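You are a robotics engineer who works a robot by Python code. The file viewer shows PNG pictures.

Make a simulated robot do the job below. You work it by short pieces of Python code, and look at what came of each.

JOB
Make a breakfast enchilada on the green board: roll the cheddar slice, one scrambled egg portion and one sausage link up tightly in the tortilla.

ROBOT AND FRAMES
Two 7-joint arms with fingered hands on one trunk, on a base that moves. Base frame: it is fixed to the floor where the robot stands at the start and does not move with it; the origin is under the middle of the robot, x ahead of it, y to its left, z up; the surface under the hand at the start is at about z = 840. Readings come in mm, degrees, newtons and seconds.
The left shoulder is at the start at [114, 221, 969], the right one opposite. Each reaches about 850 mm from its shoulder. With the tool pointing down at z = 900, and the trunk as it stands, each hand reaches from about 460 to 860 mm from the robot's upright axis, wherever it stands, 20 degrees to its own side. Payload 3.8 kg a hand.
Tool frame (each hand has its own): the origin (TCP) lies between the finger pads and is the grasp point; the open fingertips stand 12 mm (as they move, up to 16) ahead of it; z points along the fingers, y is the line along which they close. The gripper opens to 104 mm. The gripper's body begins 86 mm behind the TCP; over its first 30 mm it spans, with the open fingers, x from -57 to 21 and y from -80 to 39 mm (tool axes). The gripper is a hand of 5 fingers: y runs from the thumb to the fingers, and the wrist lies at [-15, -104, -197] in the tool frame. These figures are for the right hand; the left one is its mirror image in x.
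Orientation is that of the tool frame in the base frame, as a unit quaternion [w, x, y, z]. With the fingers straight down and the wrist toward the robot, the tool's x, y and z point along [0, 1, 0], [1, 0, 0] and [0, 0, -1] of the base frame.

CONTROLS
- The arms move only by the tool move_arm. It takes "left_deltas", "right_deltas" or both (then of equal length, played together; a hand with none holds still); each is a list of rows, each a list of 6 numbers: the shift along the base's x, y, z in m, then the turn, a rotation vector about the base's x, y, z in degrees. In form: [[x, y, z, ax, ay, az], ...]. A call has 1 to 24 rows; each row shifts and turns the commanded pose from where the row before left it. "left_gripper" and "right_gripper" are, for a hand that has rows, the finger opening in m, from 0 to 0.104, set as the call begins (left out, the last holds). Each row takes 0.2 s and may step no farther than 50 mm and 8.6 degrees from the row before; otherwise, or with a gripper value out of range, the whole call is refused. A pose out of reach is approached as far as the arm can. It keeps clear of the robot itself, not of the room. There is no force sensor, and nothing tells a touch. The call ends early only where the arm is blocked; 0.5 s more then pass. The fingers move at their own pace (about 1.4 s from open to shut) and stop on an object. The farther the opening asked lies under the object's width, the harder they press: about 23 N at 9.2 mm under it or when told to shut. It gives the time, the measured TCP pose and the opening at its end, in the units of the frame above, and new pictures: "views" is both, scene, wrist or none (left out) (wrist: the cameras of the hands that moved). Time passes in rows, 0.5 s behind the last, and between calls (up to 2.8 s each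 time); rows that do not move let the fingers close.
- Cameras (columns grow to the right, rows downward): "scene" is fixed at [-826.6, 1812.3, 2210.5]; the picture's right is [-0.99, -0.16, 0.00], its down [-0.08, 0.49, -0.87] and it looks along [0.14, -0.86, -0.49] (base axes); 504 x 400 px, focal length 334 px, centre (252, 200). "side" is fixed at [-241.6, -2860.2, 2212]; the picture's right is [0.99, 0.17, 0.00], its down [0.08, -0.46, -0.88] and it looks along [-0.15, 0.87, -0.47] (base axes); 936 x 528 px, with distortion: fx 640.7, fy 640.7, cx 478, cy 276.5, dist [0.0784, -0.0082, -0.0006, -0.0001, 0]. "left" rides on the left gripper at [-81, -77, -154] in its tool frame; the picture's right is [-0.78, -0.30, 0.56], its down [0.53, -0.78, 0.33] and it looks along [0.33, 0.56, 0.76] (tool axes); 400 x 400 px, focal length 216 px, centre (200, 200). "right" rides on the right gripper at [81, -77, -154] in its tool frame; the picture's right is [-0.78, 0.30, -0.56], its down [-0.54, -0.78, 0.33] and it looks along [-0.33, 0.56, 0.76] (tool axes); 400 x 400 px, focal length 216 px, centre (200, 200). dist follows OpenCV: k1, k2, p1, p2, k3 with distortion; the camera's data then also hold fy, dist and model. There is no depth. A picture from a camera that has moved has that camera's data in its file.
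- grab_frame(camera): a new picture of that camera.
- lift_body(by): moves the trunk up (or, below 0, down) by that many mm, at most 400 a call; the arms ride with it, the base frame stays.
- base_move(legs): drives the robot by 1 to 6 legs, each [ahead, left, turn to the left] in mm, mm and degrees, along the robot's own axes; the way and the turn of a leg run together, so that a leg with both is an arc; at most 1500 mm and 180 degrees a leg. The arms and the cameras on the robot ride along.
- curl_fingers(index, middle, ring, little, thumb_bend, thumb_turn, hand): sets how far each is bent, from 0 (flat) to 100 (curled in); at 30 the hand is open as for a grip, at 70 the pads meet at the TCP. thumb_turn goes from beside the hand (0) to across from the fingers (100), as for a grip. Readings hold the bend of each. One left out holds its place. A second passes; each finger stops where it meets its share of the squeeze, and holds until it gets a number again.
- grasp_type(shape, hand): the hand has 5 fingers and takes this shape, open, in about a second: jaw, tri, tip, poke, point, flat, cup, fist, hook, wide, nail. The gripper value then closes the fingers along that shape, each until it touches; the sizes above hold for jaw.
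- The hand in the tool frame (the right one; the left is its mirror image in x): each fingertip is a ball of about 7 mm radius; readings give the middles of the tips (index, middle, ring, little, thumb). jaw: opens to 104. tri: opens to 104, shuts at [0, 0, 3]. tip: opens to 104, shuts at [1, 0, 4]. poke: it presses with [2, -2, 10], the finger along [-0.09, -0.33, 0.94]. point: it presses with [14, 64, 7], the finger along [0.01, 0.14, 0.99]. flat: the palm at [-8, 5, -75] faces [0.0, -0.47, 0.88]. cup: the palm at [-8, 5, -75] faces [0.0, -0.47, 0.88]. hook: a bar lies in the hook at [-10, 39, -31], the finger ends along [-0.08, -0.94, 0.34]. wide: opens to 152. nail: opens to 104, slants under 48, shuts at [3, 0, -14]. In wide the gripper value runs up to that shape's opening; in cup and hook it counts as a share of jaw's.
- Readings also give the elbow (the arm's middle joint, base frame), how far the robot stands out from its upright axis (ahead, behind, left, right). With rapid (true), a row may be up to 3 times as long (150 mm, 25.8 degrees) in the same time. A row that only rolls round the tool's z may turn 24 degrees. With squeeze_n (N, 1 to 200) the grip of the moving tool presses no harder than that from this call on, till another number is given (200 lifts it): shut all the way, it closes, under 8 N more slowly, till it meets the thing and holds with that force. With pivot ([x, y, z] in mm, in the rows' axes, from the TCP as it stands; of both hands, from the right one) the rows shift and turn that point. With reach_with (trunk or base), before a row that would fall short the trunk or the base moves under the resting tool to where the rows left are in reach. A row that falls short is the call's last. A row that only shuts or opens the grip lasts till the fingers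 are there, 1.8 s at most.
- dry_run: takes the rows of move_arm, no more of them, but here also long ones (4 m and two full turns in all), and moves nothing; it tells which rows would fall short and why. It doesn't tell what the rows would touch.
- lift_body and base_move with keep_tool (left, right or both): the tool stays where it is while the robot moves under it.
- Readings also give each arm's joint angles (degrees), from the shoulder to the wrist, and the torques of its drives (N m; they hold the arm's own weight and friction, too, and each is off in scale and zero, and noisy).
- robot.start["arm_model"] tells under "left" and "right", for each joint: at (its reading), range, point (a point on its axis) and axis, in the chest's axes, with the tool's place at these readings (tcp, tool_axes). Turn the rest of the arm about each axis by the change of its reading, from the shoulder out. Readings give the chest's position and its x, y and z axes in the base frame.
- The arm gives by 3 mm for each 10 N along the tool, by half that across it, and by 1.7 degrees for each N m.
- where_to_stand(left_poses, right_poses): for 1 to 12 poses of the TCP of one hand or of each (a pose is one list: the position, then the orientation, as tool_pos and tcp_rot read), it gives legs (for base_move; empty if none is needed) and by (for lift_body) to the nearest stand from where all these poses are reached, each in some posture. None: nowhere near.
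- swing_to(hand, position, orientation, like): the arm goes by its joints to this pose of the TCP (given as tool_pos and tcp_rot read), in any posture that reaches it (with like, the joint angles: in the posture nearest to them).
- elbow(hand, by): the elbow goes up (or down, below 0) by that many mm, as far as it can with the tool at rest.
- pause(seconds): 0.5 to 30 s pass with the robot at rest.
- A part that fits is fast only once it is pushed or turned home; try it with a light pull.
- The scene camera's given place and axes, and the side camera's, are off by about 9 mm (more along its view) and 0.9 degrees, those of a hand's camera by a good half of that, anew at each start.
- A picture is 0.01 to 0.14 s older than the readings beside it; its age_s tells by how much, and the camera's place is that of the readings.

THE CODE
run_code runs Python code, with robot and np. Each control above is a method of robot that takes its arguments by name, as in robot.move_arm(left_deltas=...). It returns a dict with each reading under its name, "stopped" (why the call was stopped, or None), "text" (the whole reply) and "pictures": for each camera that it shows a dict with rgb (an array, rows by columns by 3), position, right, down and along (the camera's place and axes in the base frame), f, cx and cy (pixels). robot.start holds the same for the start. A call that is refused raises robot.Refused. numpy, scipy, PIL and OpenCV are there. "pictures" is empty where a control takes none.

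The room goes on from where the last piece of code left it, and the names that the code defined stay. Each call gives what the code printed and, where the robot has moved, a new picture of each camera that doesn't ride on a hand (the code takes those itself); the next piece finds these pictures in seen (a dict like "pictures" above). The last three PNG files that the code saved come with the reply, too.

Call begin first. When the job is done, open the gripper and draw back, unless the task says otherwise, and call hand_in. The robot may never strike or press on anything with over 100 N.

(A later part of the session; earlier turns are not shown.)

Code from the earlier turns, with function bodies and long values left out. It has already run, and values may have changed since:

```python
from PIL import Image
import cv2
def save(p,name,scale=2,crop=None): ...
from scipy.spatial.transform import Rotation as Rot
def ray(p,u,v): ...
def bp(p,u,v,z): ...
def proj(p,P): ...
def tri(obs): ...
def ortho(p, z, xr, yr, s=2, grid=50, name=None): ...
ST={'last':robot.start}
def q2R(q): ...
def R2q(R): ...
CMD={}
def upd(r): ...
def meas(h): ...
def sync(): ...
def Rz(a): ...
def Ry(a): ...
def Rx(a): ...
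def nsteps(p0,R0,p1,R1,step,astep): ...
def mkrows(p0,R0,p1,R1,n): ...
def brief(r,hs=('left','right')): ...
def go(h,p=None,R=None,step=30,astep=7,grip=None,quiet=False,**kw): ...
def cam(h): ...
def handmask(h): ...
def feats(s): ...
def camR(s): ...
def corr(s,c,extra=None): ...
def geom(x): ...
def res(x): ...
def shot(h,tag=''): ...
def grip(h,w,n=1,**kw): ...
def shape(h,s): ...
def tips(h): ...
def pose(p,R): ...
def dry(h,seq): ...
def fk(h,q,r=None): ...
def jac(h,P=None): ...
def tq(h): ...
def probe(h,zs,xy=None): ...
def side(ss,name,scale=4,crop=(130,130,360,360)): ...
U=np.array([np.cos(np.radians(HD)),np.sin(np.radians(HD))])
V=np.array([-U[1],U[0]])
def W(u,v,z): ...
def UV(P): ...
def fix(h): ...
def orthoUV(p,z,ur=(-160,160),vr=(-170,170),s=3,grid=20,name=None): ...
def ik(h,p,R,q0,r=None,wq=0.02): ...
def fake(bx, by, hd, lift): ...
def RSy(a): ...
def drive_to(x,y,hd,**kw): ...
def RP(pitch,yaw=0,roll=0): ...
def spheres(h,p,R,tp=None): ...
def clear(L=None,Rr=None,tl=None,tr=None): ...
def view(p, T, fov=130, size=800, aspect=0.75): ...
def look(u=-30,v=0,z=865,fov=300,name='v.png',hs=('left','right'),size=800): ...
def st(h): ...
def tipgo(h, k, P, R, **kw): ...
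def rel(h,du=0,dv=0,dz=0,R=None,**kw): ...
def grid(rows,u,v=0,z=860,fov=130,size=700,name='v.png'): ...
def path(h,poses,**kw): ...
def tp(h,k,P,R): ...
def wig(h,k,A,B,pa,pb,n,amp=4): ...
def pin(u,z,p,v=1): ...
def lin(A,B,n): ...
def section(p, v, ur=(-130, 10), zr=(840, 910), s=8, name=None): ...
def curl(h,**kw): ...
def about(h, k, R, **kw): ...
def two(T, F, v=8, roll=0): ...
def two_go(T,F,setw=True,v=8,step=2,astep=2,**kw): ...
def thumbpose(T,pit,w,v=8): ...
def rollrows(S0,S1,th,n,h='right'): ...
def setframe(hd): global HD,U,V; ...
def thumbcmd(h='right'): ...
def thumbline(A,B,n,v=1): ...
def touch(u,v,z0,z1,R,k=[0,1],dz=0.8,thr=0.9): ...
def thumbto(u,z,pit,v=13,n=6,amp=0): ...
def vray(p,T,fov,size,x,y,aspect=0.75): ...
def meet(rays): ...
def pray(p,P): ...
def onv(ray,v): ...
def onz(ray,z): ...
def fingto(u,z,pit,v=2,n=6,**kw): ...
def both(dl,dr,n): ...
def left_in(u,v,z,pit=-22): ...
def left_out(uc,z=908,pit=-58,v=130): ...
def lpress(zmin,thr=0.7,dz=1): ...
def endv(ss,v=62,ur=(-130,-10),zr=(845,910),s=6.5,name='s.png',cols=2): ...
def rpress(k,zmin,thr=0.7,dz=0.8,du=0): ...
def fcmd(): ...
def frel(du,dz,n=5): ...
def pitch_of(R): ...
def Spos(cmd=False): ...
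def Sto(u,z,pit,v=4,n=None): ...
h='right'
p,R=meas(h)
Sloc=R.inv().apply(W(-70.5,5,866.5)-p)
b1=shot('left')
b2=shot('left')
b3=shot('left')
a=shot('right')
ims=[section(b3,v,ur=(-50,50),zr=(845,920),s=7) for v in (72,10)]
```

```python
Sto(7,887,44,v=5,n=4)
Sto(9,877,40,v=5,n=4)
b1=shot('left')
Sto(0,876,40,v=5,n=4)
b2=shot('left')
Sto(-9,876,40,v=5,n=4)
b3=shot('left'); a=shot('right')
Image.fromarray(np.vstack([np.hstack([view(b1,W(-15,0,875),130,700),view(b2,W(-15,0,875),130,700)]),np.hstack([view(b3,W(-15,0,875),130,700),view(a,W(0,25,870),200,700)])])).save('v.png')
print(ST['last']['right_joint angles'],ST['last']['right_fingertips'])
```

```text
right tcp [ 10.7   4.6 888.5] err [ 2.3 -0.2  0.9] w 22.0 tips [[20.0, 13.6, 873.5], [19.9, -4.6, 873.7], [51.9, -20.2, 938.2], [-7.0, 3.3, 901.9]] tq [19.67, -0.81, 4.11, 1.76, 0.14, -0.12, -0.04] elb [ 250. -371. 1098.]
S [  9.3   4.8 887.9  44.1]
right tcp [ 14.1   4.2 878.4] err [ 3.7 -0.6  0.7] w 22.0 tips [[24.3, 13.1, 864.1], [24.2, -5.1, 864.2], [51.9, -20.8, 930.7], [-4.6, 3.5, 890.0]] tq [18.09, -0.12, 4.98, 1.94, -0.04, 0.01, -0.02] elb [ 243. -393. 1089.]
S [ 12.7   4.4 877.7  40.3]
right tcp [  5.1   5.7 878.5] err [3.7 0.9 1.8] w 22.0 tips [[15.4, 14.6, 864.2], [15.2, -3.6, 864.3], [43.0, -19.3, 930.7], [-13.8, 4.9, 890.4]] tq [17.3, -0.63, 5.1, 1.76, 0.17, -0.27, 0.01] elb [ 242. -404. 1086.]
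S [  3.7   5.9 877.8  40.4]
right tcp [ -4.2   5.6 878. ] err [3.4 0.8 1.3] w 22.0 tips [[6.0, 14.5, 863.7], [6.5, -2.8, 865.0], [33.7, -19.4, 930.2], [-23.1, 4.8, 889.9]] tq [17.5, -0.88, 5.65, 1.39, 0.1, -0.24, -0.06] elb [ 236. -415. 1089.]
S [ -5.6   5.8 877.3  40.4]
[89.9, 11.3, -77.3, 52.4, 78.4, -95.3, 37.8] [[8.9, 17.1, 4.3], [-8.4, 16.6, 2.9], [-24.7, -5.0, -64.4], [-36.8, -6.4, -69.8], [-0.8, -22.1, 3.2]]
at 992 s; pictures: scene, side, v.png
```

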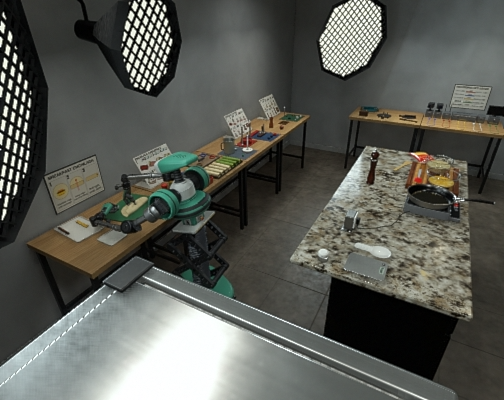

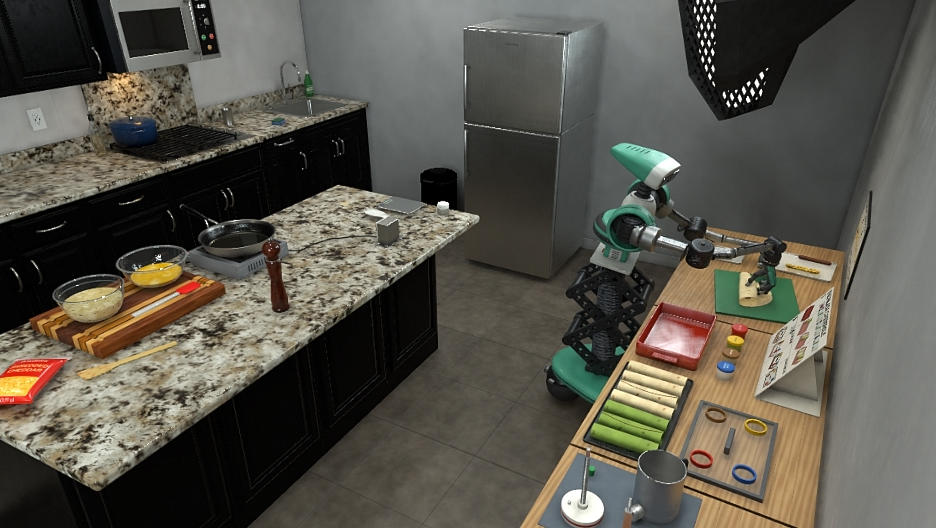

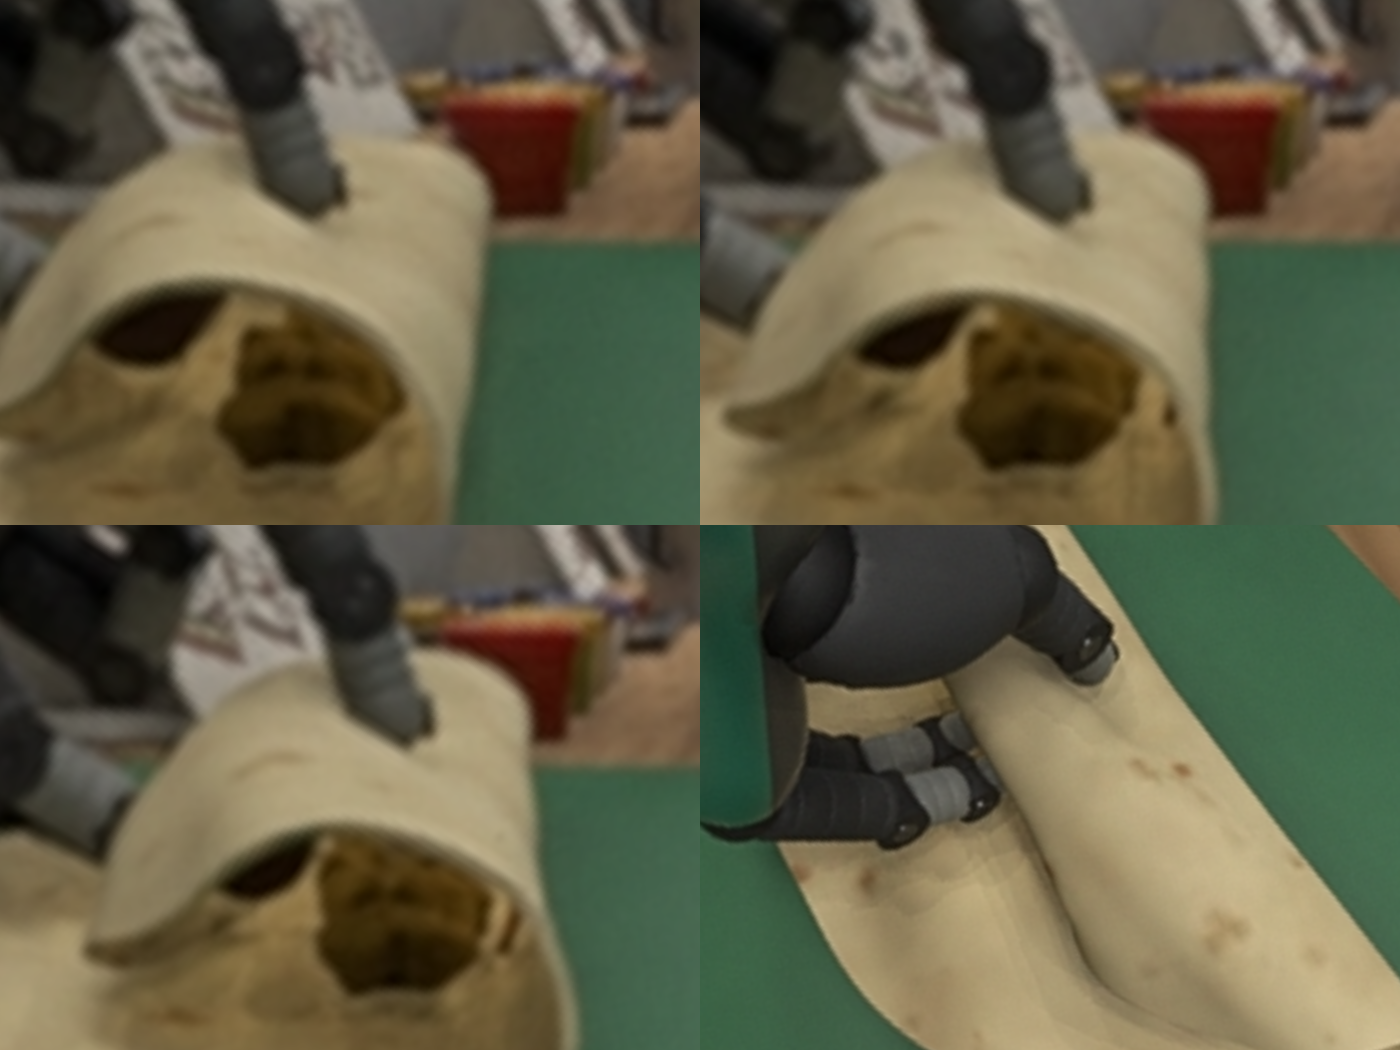

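```python
ims=[section(x,72,ur=(-60,40),zr=(845,905),s=7) for x in (b1,b3)]
ims2=[section(x,20,ur=(-60,40),zr=(845,905),s=7) for x in (b1,b3)]
Image.fromarray(np.vstack([np.hstack(ims),np.hstack(ims2)])).save('s.png')
orthoUV(a,854,ur=(-80,110),vr=(-60,150),s=5,grid=10,name='o.png'); print(np.round(UV(np.array(a['position']))))
```

```text
[  33.   86. 1050.]
at 992 s; pictures: s.png, o.png
```

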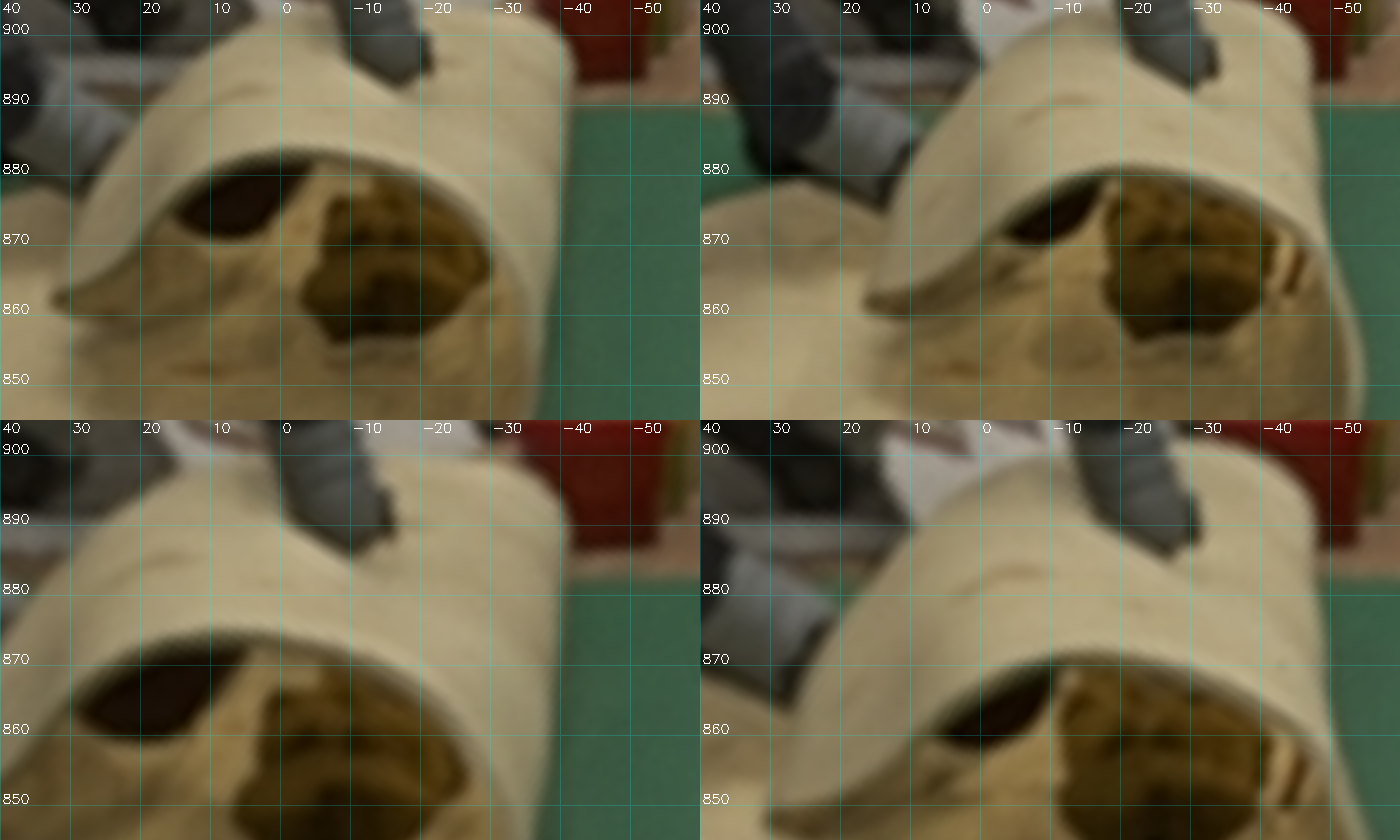

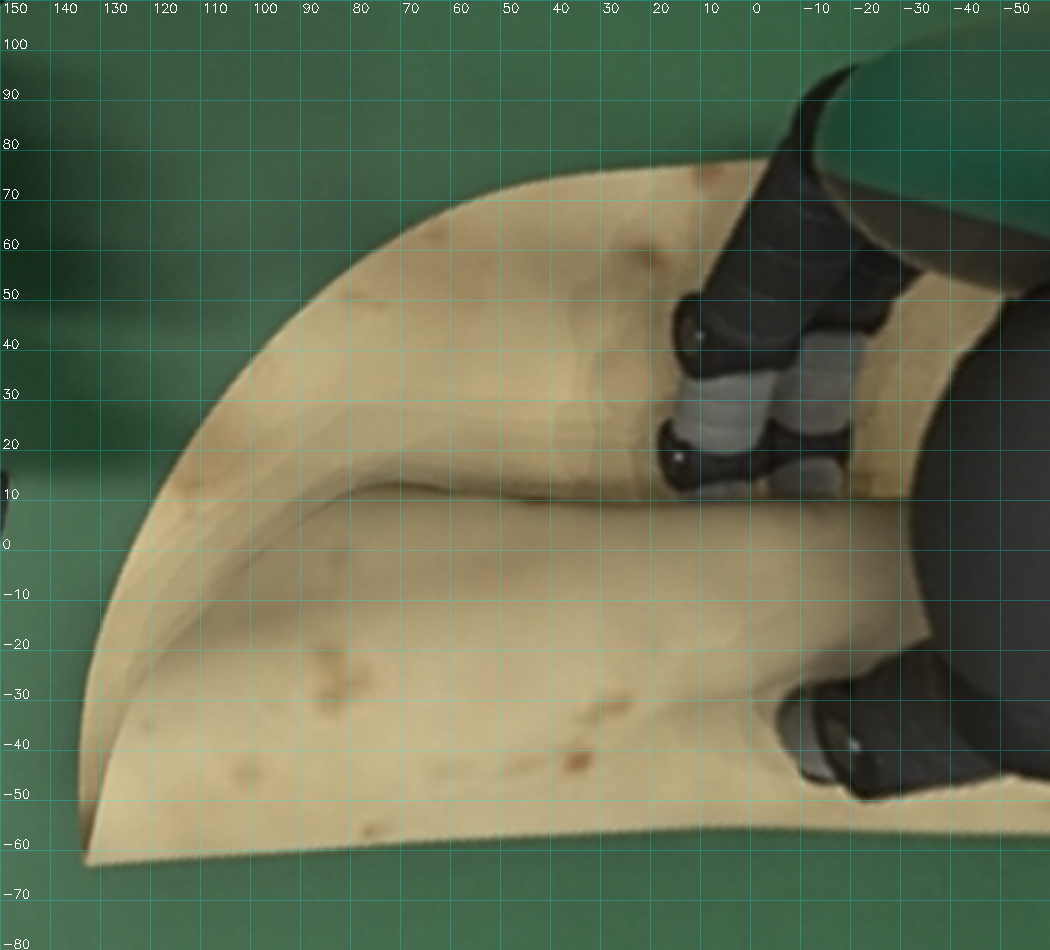

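```python
Sto(-4,875,43,v=5,n=3)
Sto(1,874.3,43,v=5,n=3)
b3=shot('left'); a=shot('right')
ims=[section(b3,v,ur=(-60,40),zr=(845,905),s=7) for v in (72,20)]
Image.fromarray(np.hstack(ims)).save('s.png')
Image.fromarray(view(a,W(5,30,870),200,900)).save('v.png')
tl=[[-14,64,0],[10,-6,-58],[26,-8,-62],[37,-10,-67],[-19,18,-20]]
for v in (30,38):
    R=RP(-22,-90); print(v,clear(L=(W(5,v,897)-R.apply(tl[0]),R),tl=tl))
```

```text
right tcp [  1.7   4.8 877.6] err [4.3 0.  2. ] w 21.6 tips [[11.3, 13.8, 862.9], [11.3, -5.1, 864.6], [41.9, -20.4, 928.0], [-16.1, 5.0, 889.9]] tq [17.54, -1.03, 4.77, 1.94, -0.03, 0.16, 0.03] elb [ 243. -397. 1090.]
S [3.00e-01 5.00e+00 8.77e+02 4.30e+01]
right tcp [  4.8   4.8 878.9] err [ 2.3 -0.   4. ] w 21.5 tips [[14.0, 13.8, 864.5], [14.4, -5.1, 866.0], [44.9, -20.3, 929.3], [-13.0, 4.9, 891.2]] tq [18.03, -0.48, 4.61, 1.44, -0.11, 0.25, -0.04] elb [ 246. -389. 1095.]
S [  3.3   5.  878.3  42.9]
30 (7, 4, 36, 887, 850)
38 (14, 0, 33, 887, 850)
at 997 s; pictures: scene, side, s.png, v.png
```

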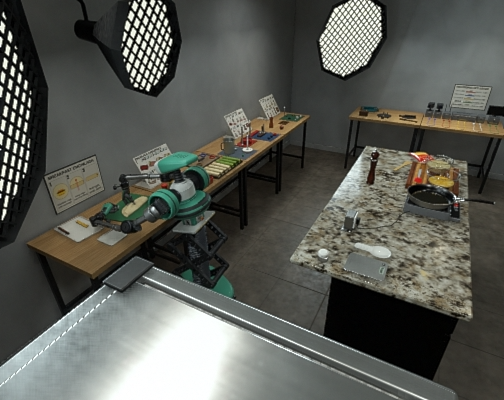

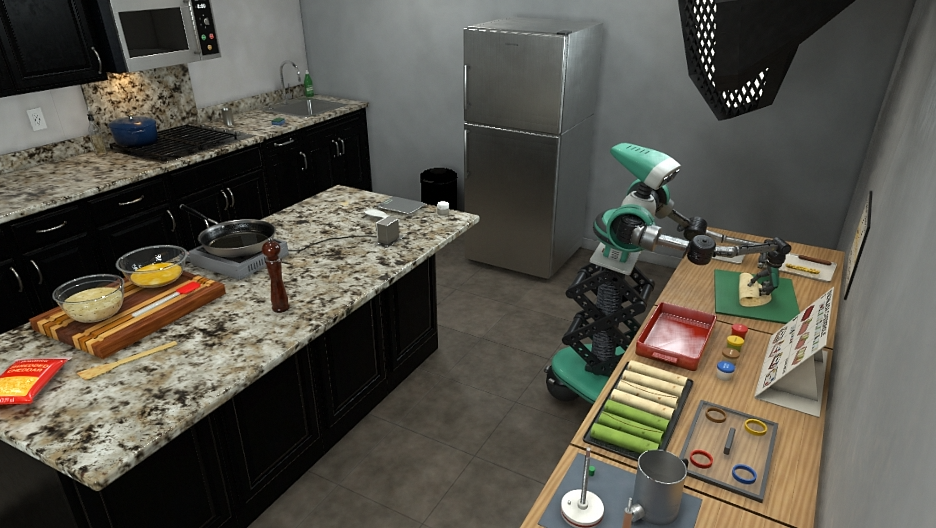

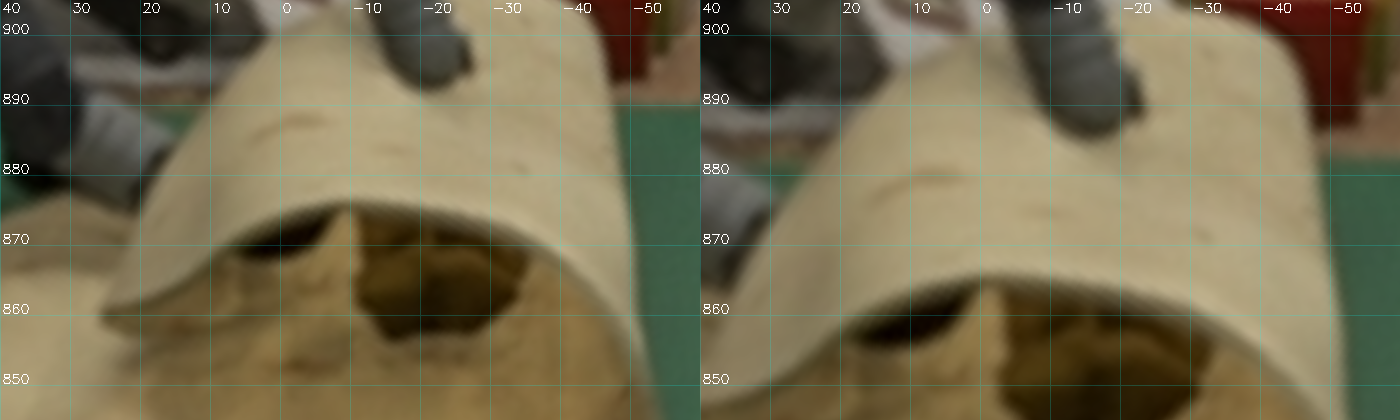

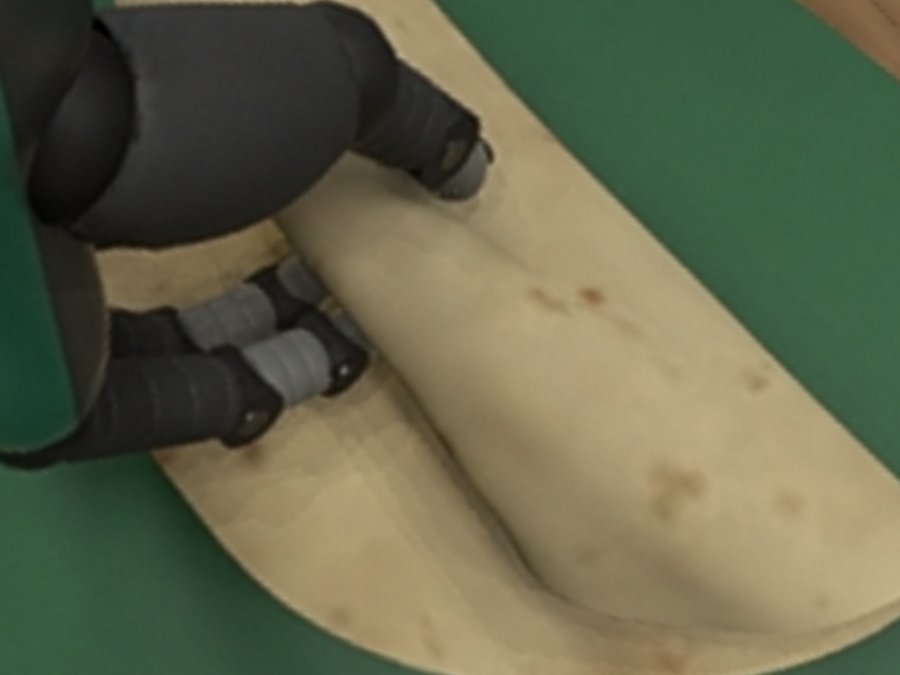

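```python
def left_in2(u,v,z,pit=-22):
    go('left',W(u+20,150,925),RP(-38,-90),step=15,astep=5,quiet=True); print(clear())
    shape('left','point'); fix('left')
    t=np.array([-14,64,0.]); R=RP(pit,-90)
    go('left',W(u,v+22,z+22)-R.apply(t),R,step=15,astep=5,quiet=True); print(clear(),ST['last']['left_fingertips'][0])
    tipgo('left',0,W(u,v,z),R,step=6,quiet=True); st('left'); print(clear())
left_in2(1,38,908)
a=shot('right'); b=shot('left'); st(h)
Image.fromarray(np.hstack([view(b,W(0,30,880),160,700),view(a,W(0,30,885),160,700)])).save('v.png')
```

```text
(63, 20, 56, 922, 850)
(24, 0, 36, 920, 850) [-15.0, 63.1, -0.5]
left tcp [ 17.   95.4 882. ] err [ 1.  -0.9 -1.9] w 0.2 tips [[2.3, 37.2, 906.4], [27.4, 123.6, 932.2], [41.8, 128.6, 935.3], [-1.3, 77.6, 918.8]] tq [15.34, 0.32, 5.43, 4.51, 0.94, 0.39, 0.1] elb [308. 154. 973.]
(11, 1, 36, 898, 850)
right tcp [  5.2   4.8 878.6] err [ 2.8 -0.   3.7] w 21.5 tips [[14.4, 13.8, 864.2], [14.8, -5.1, 865.7], [45.3, -20.3, 929.0], [-12.6, 4.9, 890.9]] tq [16.94, -0.4, 4.13, 1.4, -0.05, 0.04, 0.0] elb [ 246. -389. 1095.]
at 1007 s; pictures: scene, side, v.png
```

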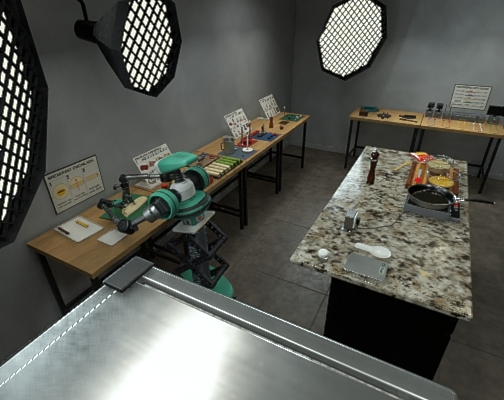

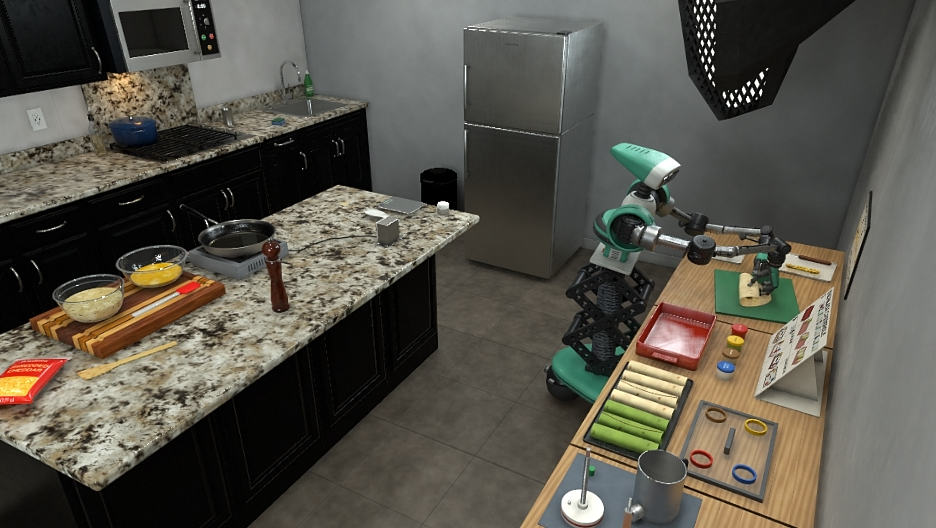

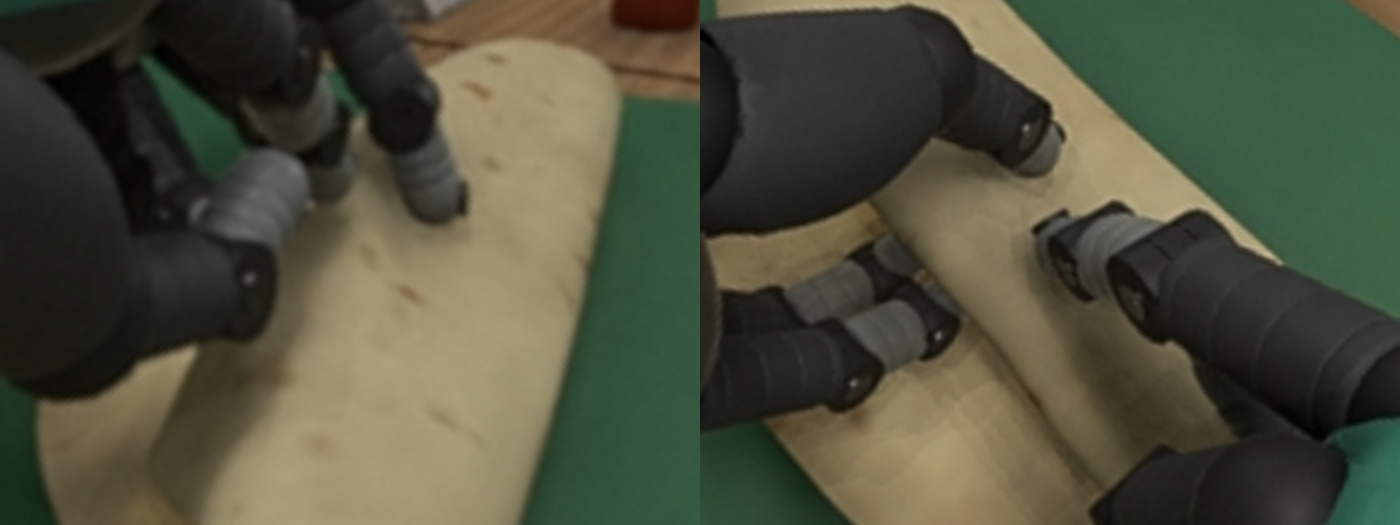

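```python
rel('left',du=-1.5,dz=-3,step=3,quiet=True)
lpress(891,thr=0.6,dz=1.5); st('left'); st(h); print(ST['last']['right_fingertips'])
a=shot('right'); b=shot('left')
Image.fromarray(np.hstack([view(b,W(0,30,880),160,700),view(a,W(0,30,885),160,700)])).save('v.png')
```

```text
[([2.0, 37.2, 902.5], 0.04, -1.3), ([1.4, 36.1, 901.4], 0.39, -0.9), ([2.4, 35.5, 900.3], 0.34, -0.5), ([0.9, 36.7, 898.0], 0.64, -1.4)]
left tcp [ 15.8  94.9 873.5] err [ 1.3 -1.5 -1.4] w 0.2 tips [[0.9, 36.7, 898.0], [26.3, 123.1, 923.6], [40.8, 128.0, 926.8], [-2.5, 77.1, 910.3]] tq [14.54, 0.72, 5.34, 4.31, 0.81, 0.16, 0.15] elb [306. 159. 974.]
right tcp [  5.2   4.8 878.6] err [ 2.8 -0.   3.7] w 21.5 tips [[14.5, 13.8, 864.2], [14.8, -5.1, 865.7], [45.2, -20.3, 929.1], [-12.6, 4.9, 890.8]] tq [17.65, -1.0, 4.11, 1.32, -0.02, -0.07, -0.02] elb [ 246. -391. 1095.]
[[8.9, 16.6, 4.3], [-10.0, 15.8, 2.9], [-24.7, -5.0, -64.4], [-36.8, -6.4, -69.8], [0.2, -21.4, 3.1]]
at 1012 s; pictures: scene, side, v.png
```

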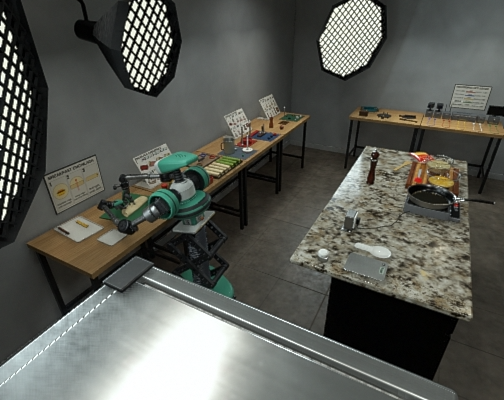

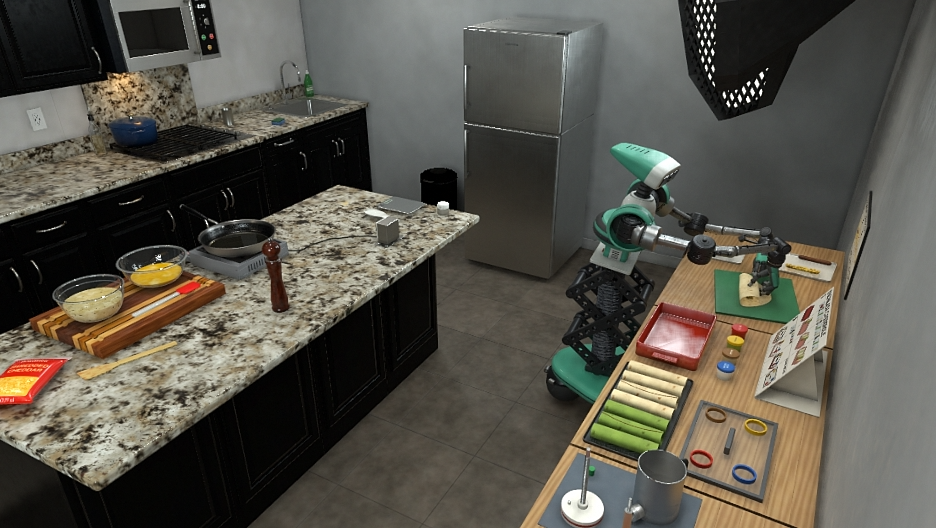

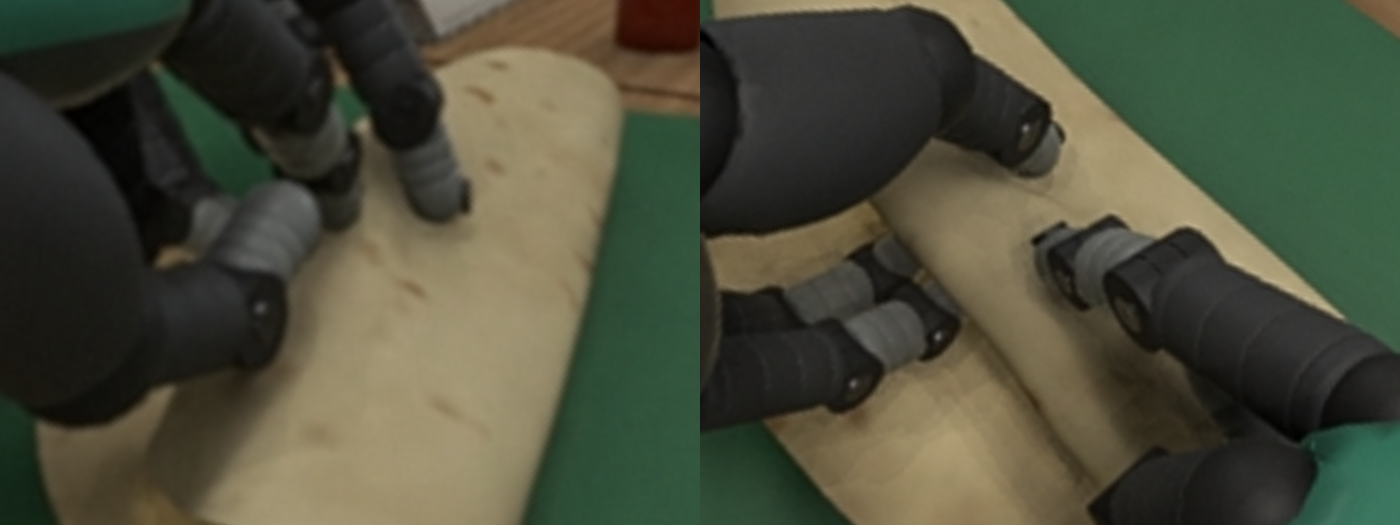

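```python
out=[]
for i in range(4):
    rel('left',du=0.7,dz=-1.8,step=3,quiet=True)
    q=ST['last']['left_joint torques']; out.append((np.round(UV(tips('left'))[0],1).tolist(),q[0],q[2],q[3],q[4],round(float(meas('left')[0][2]-CMD['left'][0][2]),1)))
    if q[4]<0.35: break
print(out); st(h); print(ST['last']['right_fingertips'],ST['last']['right_bend'])
a=shot('right'); b=shot('left')
Image.fromarray(np.hstack([view(b,W(0,30,880),160,700),view(a,W(0,30,885),160,700)])).save('v.png')
```

```text
[([1.0, 36.8, 897.8], 14.98, 5.33, 4.07, 0.9, 0.3), ([2.2, 36.9, 897.3], 14.17, 5.11, 3.99, 0.76, 1.3), ([3.1, 37.3, 894.7], 14.54, 4.54, 3.92, 0.46, 1.7), ([5.8, 36.1, 891.4], 13.8, 4.55, 3.89, 0.45, 0.1)]
right tcp [  5.4   5.4 876.7] err [2.9 0.6 1.8] w 21.5 tips [[15.7, 14.2, 860.8], [15.0, -4.5, 863.8], [45.3, -19.7, 927.3], [-12.8, 6.1, 889.3]] tq [18.09, -1.15, 4.92, 2.43, 0.49, -0.16, 0.0] elb [ 246. -391. 1095.]
[[8.7, 18.4, 4.7], [-10.0, 15.8, 2.9], [-24.7, -5.0, -64.4], [-36.8, -6.4, -69.8], [0.7, -21.9, 3.1]] [61.0, 64.0, 100.0, 100.0, 61.0, 100.0]
at 1018 s; pictures: scene, side, v.png
```

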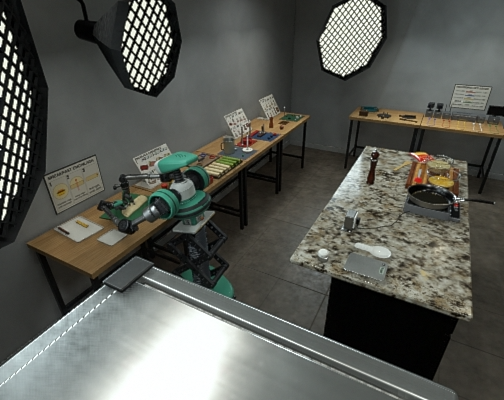

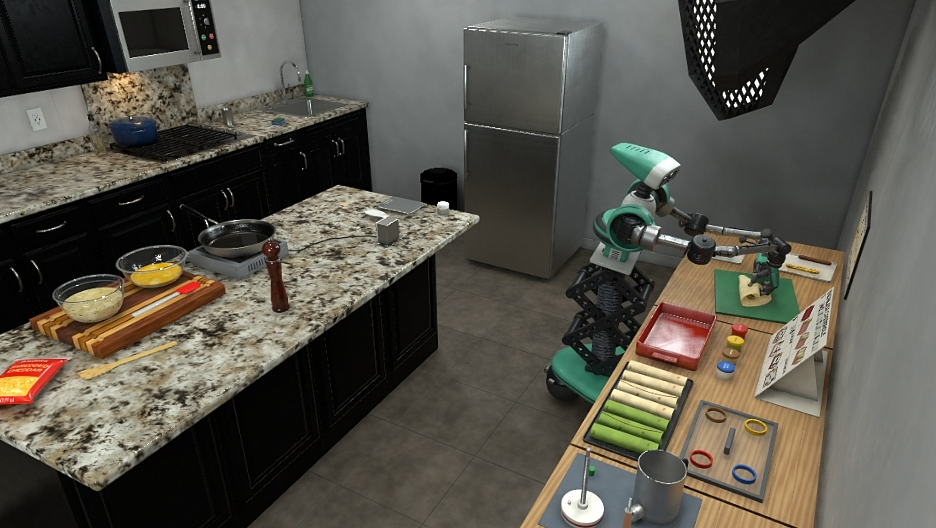

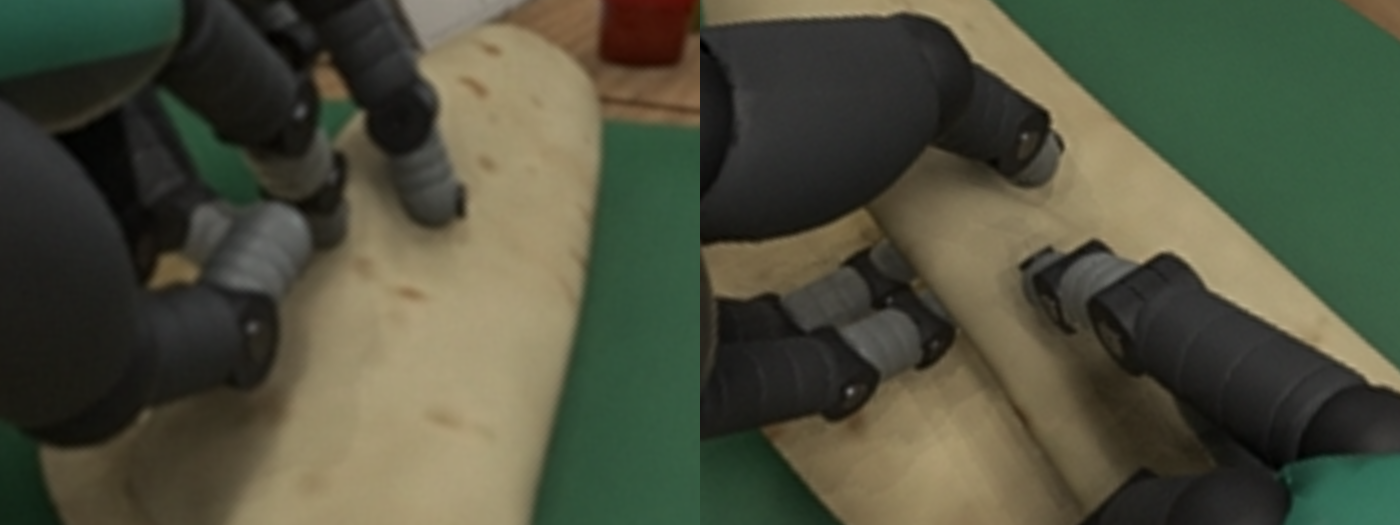

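```python
def lkeep(zmin=883,t5=0.5,du=0,dz=1.0,nmax=6):
    out=[]
    for i in range(nmax):
        q=ST['last']['left_joint torques']; P=UV(tips('left'))[0]
        out.append((np.round(P,1).tolist(),q[0],q[4]))
        if q[4]<t5 or P[2]<zmin: break
        rel('left',du=du,dz=-dz,step=3,quiet=True)
    print(out)
lkeep(t5=0.3,dz=0.8,nmax=3)
curl(h,thumb_bend=56); st(h); print(ST['last']['right_fingertips'],ST['last']['right_bend'])
lkeep(t5=0.45,dz=1.2); st(h)
a=shot('right'); b=shot('left')
Image.fromarray(np.hstack([view(b,W(0,30,880),160,700),view(a,W(0,30,885),160,700)])).save('v.png')
```

```text
[([5.8, 36.1, 891.4], 13.8, 0.45), ([4.1, 36.8, 890.8], 13.37, 0.32), ([4.4, 36.7, 890.4], 13.69, 0.1)]
right tcp [  5.6   5.3 877.3] err [3.2 0.5 2.4] w 28.6 tips [[15.3, 14.4, 863.6], [14.4, -4.5, 866.2], [45.8, -19.9, 927.7], [-16.4, 4.5, 893.7]] tq [19.29, -1.36, 5.61, 2.35, 0.58, -0.44, -0.02] elb [ 245. -389. 1091.]
[[9.0, 16.5, 3.5], [-9.8, 14.0, 2.1], [-24.7, -5.0, -64.4], [-36.8, -6.4, -69.8], [-0.7, -27.3, 3.0]] [63.0, 66.0, 100.0, 100.0, 57.0, 100.0]
[([6.3, 36.0, 891.2], 13.42, -0.03)]
right tcp [  5.6   5.3 877.3] err [3.2 0.5 2.4] w 28.6 tips [[15.3, 14.4, 863.6], [14.4, -4.5, 866.2], [45.8, -19.9, 927.7], [-16.4, 4.5, 893.7]] tq [19.29, -1.36, 5.61, 2.35, 0.58, -0.44, -0.02] elb [ 245. -389. 1091.]
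at 1022 s; pictures: scene, side, v.png
```

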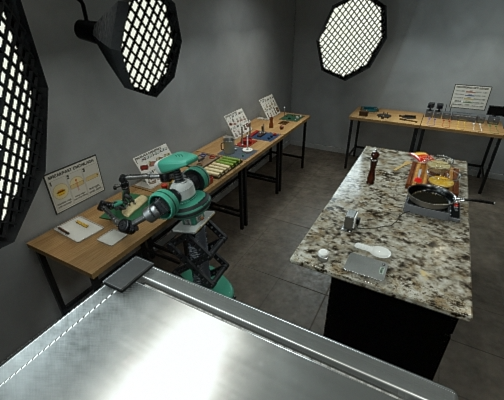

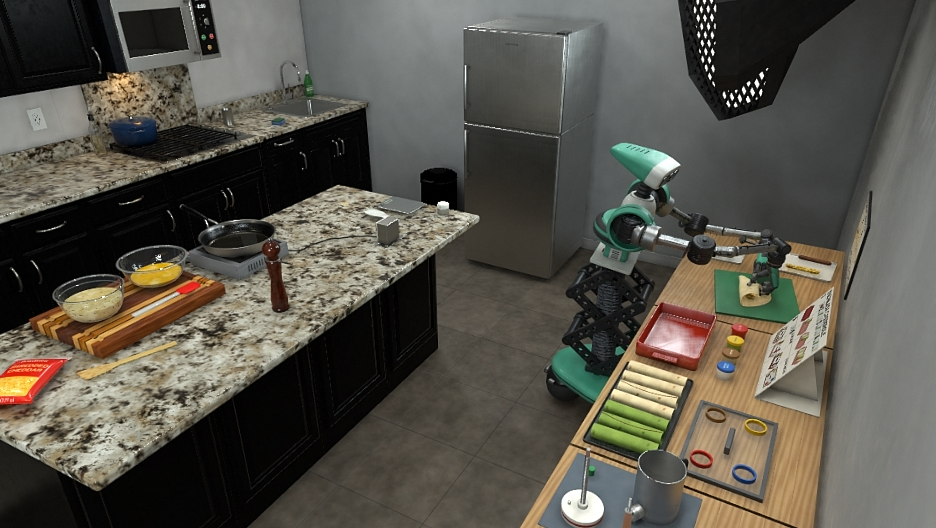

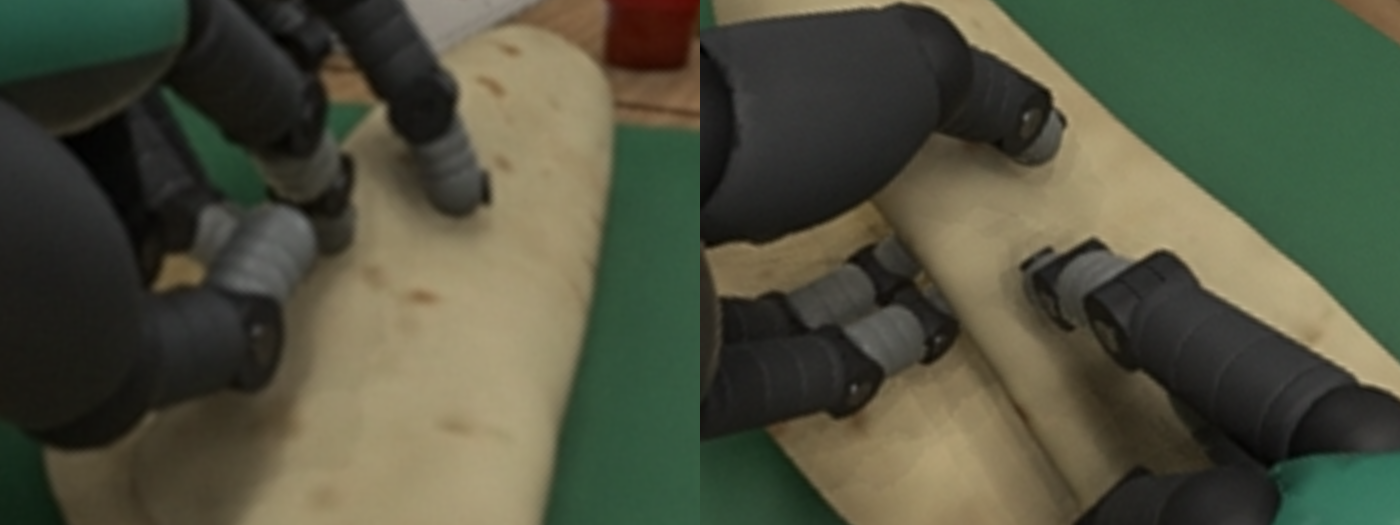

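```python
def sync(dl,df,dp,n=3,k=[0,1]):
    # left tool shifts by dl=(u,v,z); right fingertips k shift by df and the hand pitches by dp about them
    t=np.array(ST['last']['right_fingertips'])[k]; t=t.mean(0) if t.ndim>1 else t
    p0,R0=CMD[h]; F0=p0+R0.apply(t); D=np.r_[df[0]*U+df[1]*V,df[2]]; DL=np.r_[dl[0]*U+dl[1]*V,dl[2]]
    rr=[];p,R=p0,R0
    for i in range(1,n+1):
        Ri=Rot.from_rotvec(np.r_[V,0]*np.radians(dp*i/n))*R0; pi=F0+D*i/n-Ri.apply(t)
        rr+=mkrows(p,R,pi,Ri,1); p,R=pi,Ri
    rl=[list(map(float,np.r_[DL/1000/n,0,0,0]))]*n
    r=upd(robot.move_arm(left_deltas=rl,right_deltas=rr))
    if r['stopped']: print(r['text'])
    CMD[h]=(p,R); CMD['left']=(CMD['left'][0]+DL,CMD['left'][1])
    ql=r['left_joint torques']; qr=r['right_joint torques']
    print('L',np.round(UV(tips('left'))[0],1),ql[0],ql[4],'| R',np.round(UV(tips(h))[[0,1,4]],1).tolist(),round(pitch_of(meas(h)[1])),qr[0],qr[4])
curl(h,index=63,middle=63); st(h); print(ST['last']['right_bend'])
lkeep(t5=0.3,dz=1,nmax=3)
sync((1.5,0,-1.3),(3.2,0,-0.7),-4); lkeep(t5=0.35,dz=1,nmax=3)
sync((1.5,0,-1.5),(3.2,0,-0.7),-4); lkeep(t5=0.35,dz=1,nmax=3)
a=shot('right'); b=shot('left')
Image.fromarray(np.hstack([view(b,W(5,30,880),160,700),view(a,W(5,30,880),160,700)])).save('v.png')
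```

```text
right tcp [  5.1   5.6 877.4] err [2.7 0.8 2.5] w 30.1 tips [[15.3, 13.1, 861.3], [13.0, -4.2, 864.2], [45.4, -19.5, 927.7], [-16.9, 4.7, 893.8]] tq [18.39, 0.31, 4.9, 1.44, 0.04, -0.26, -0.05] elb [ 245. -389. 1091.]
[61.0, 64.0, 100.0, 100.0, 57.0, 100.0]
[([6.2, 35.6, 890.7], 13.93, 0.04)]
L [  7.1  36.1 889.1] 13.77 0.23 | R [[19.7, 13.1, 861.9], [17.0, -3.7, 864.9], [-14.6, 5.7, 890.4]] 39 18.29 -0.02
[([7.1, 36.1, 889.1], 13.77, 0.23)]
L [  7.7  36.4 889.5] 14.52 -0.02 | R [[21.4, 12.4, 861.2], [18.9, -3.3, 862.8], [-14.6, 4.9, 887.5]] 35 17.99 -0.16
[([7.7, 36.4, 889.5], 14.52, -0.02)]
at 1027 s; pictures: scene, side, v.png
```

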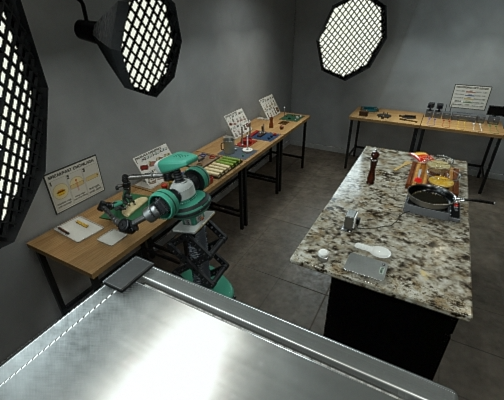

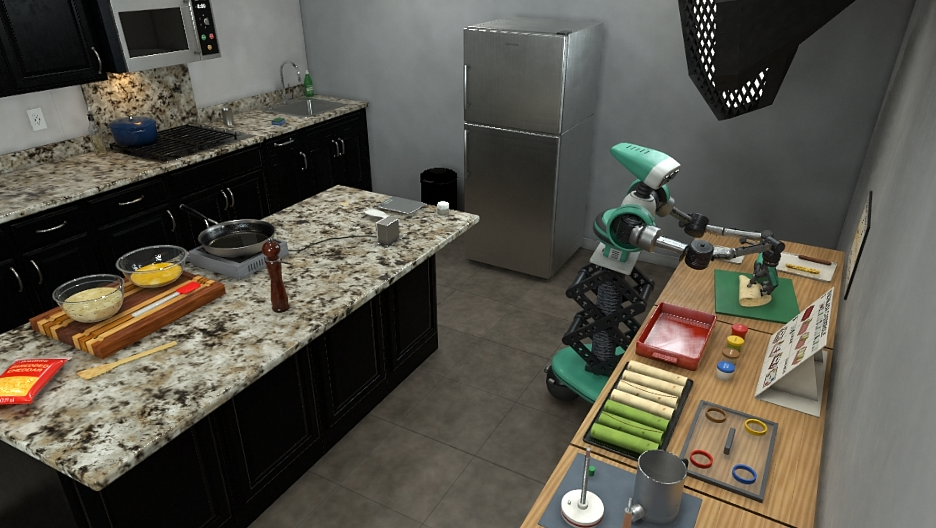

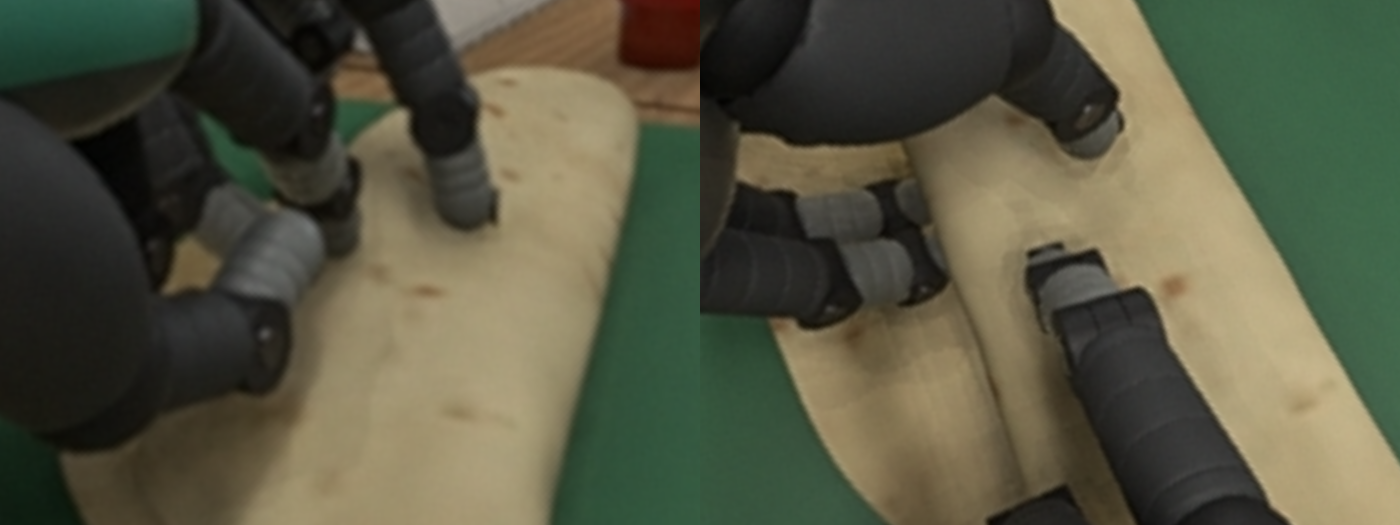

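```python
sync((1.0,0,-0.7),(3.5,0,0),-2); lkeep(t5=0.3,dz=1,nmax=4)
a=shot('right'); b=shot('left')
Image.fromarray(np.hstack([view(b,W(5,30,880),200,700),view(a,W(10,30,870),200,700)])).save('v.png')
orthoUV(a,866,ur=(-70,90),vr=(-70,150),s=5,grid=10,name='o.png'); print(np.round(UV(np.array(a['position']))))
sd=robot.grab_frame(camera='side')['pictures']['side']['rgb']
Image.fromarray(cv2.resize(sd[255:325,715:805],None,fx=10,fy=10,interpolation=cv2.INTER_CUBIC)).save('sd.png')
```

```text
L [  7.   35.8 885.7] 13.69 0.18 | R [[24.5, 10.9, 860.2], [23.1, -5.9, 860.6], [-12.5, 3.7, 885.0]] 33 16.59 -0.26
[([7.0, 35.8, 885.7], 13.69, 0.18)]
[  26.   87. 1048.]
at 1031 s; pictures: scene, side, v.png, o.png, sd.png
```

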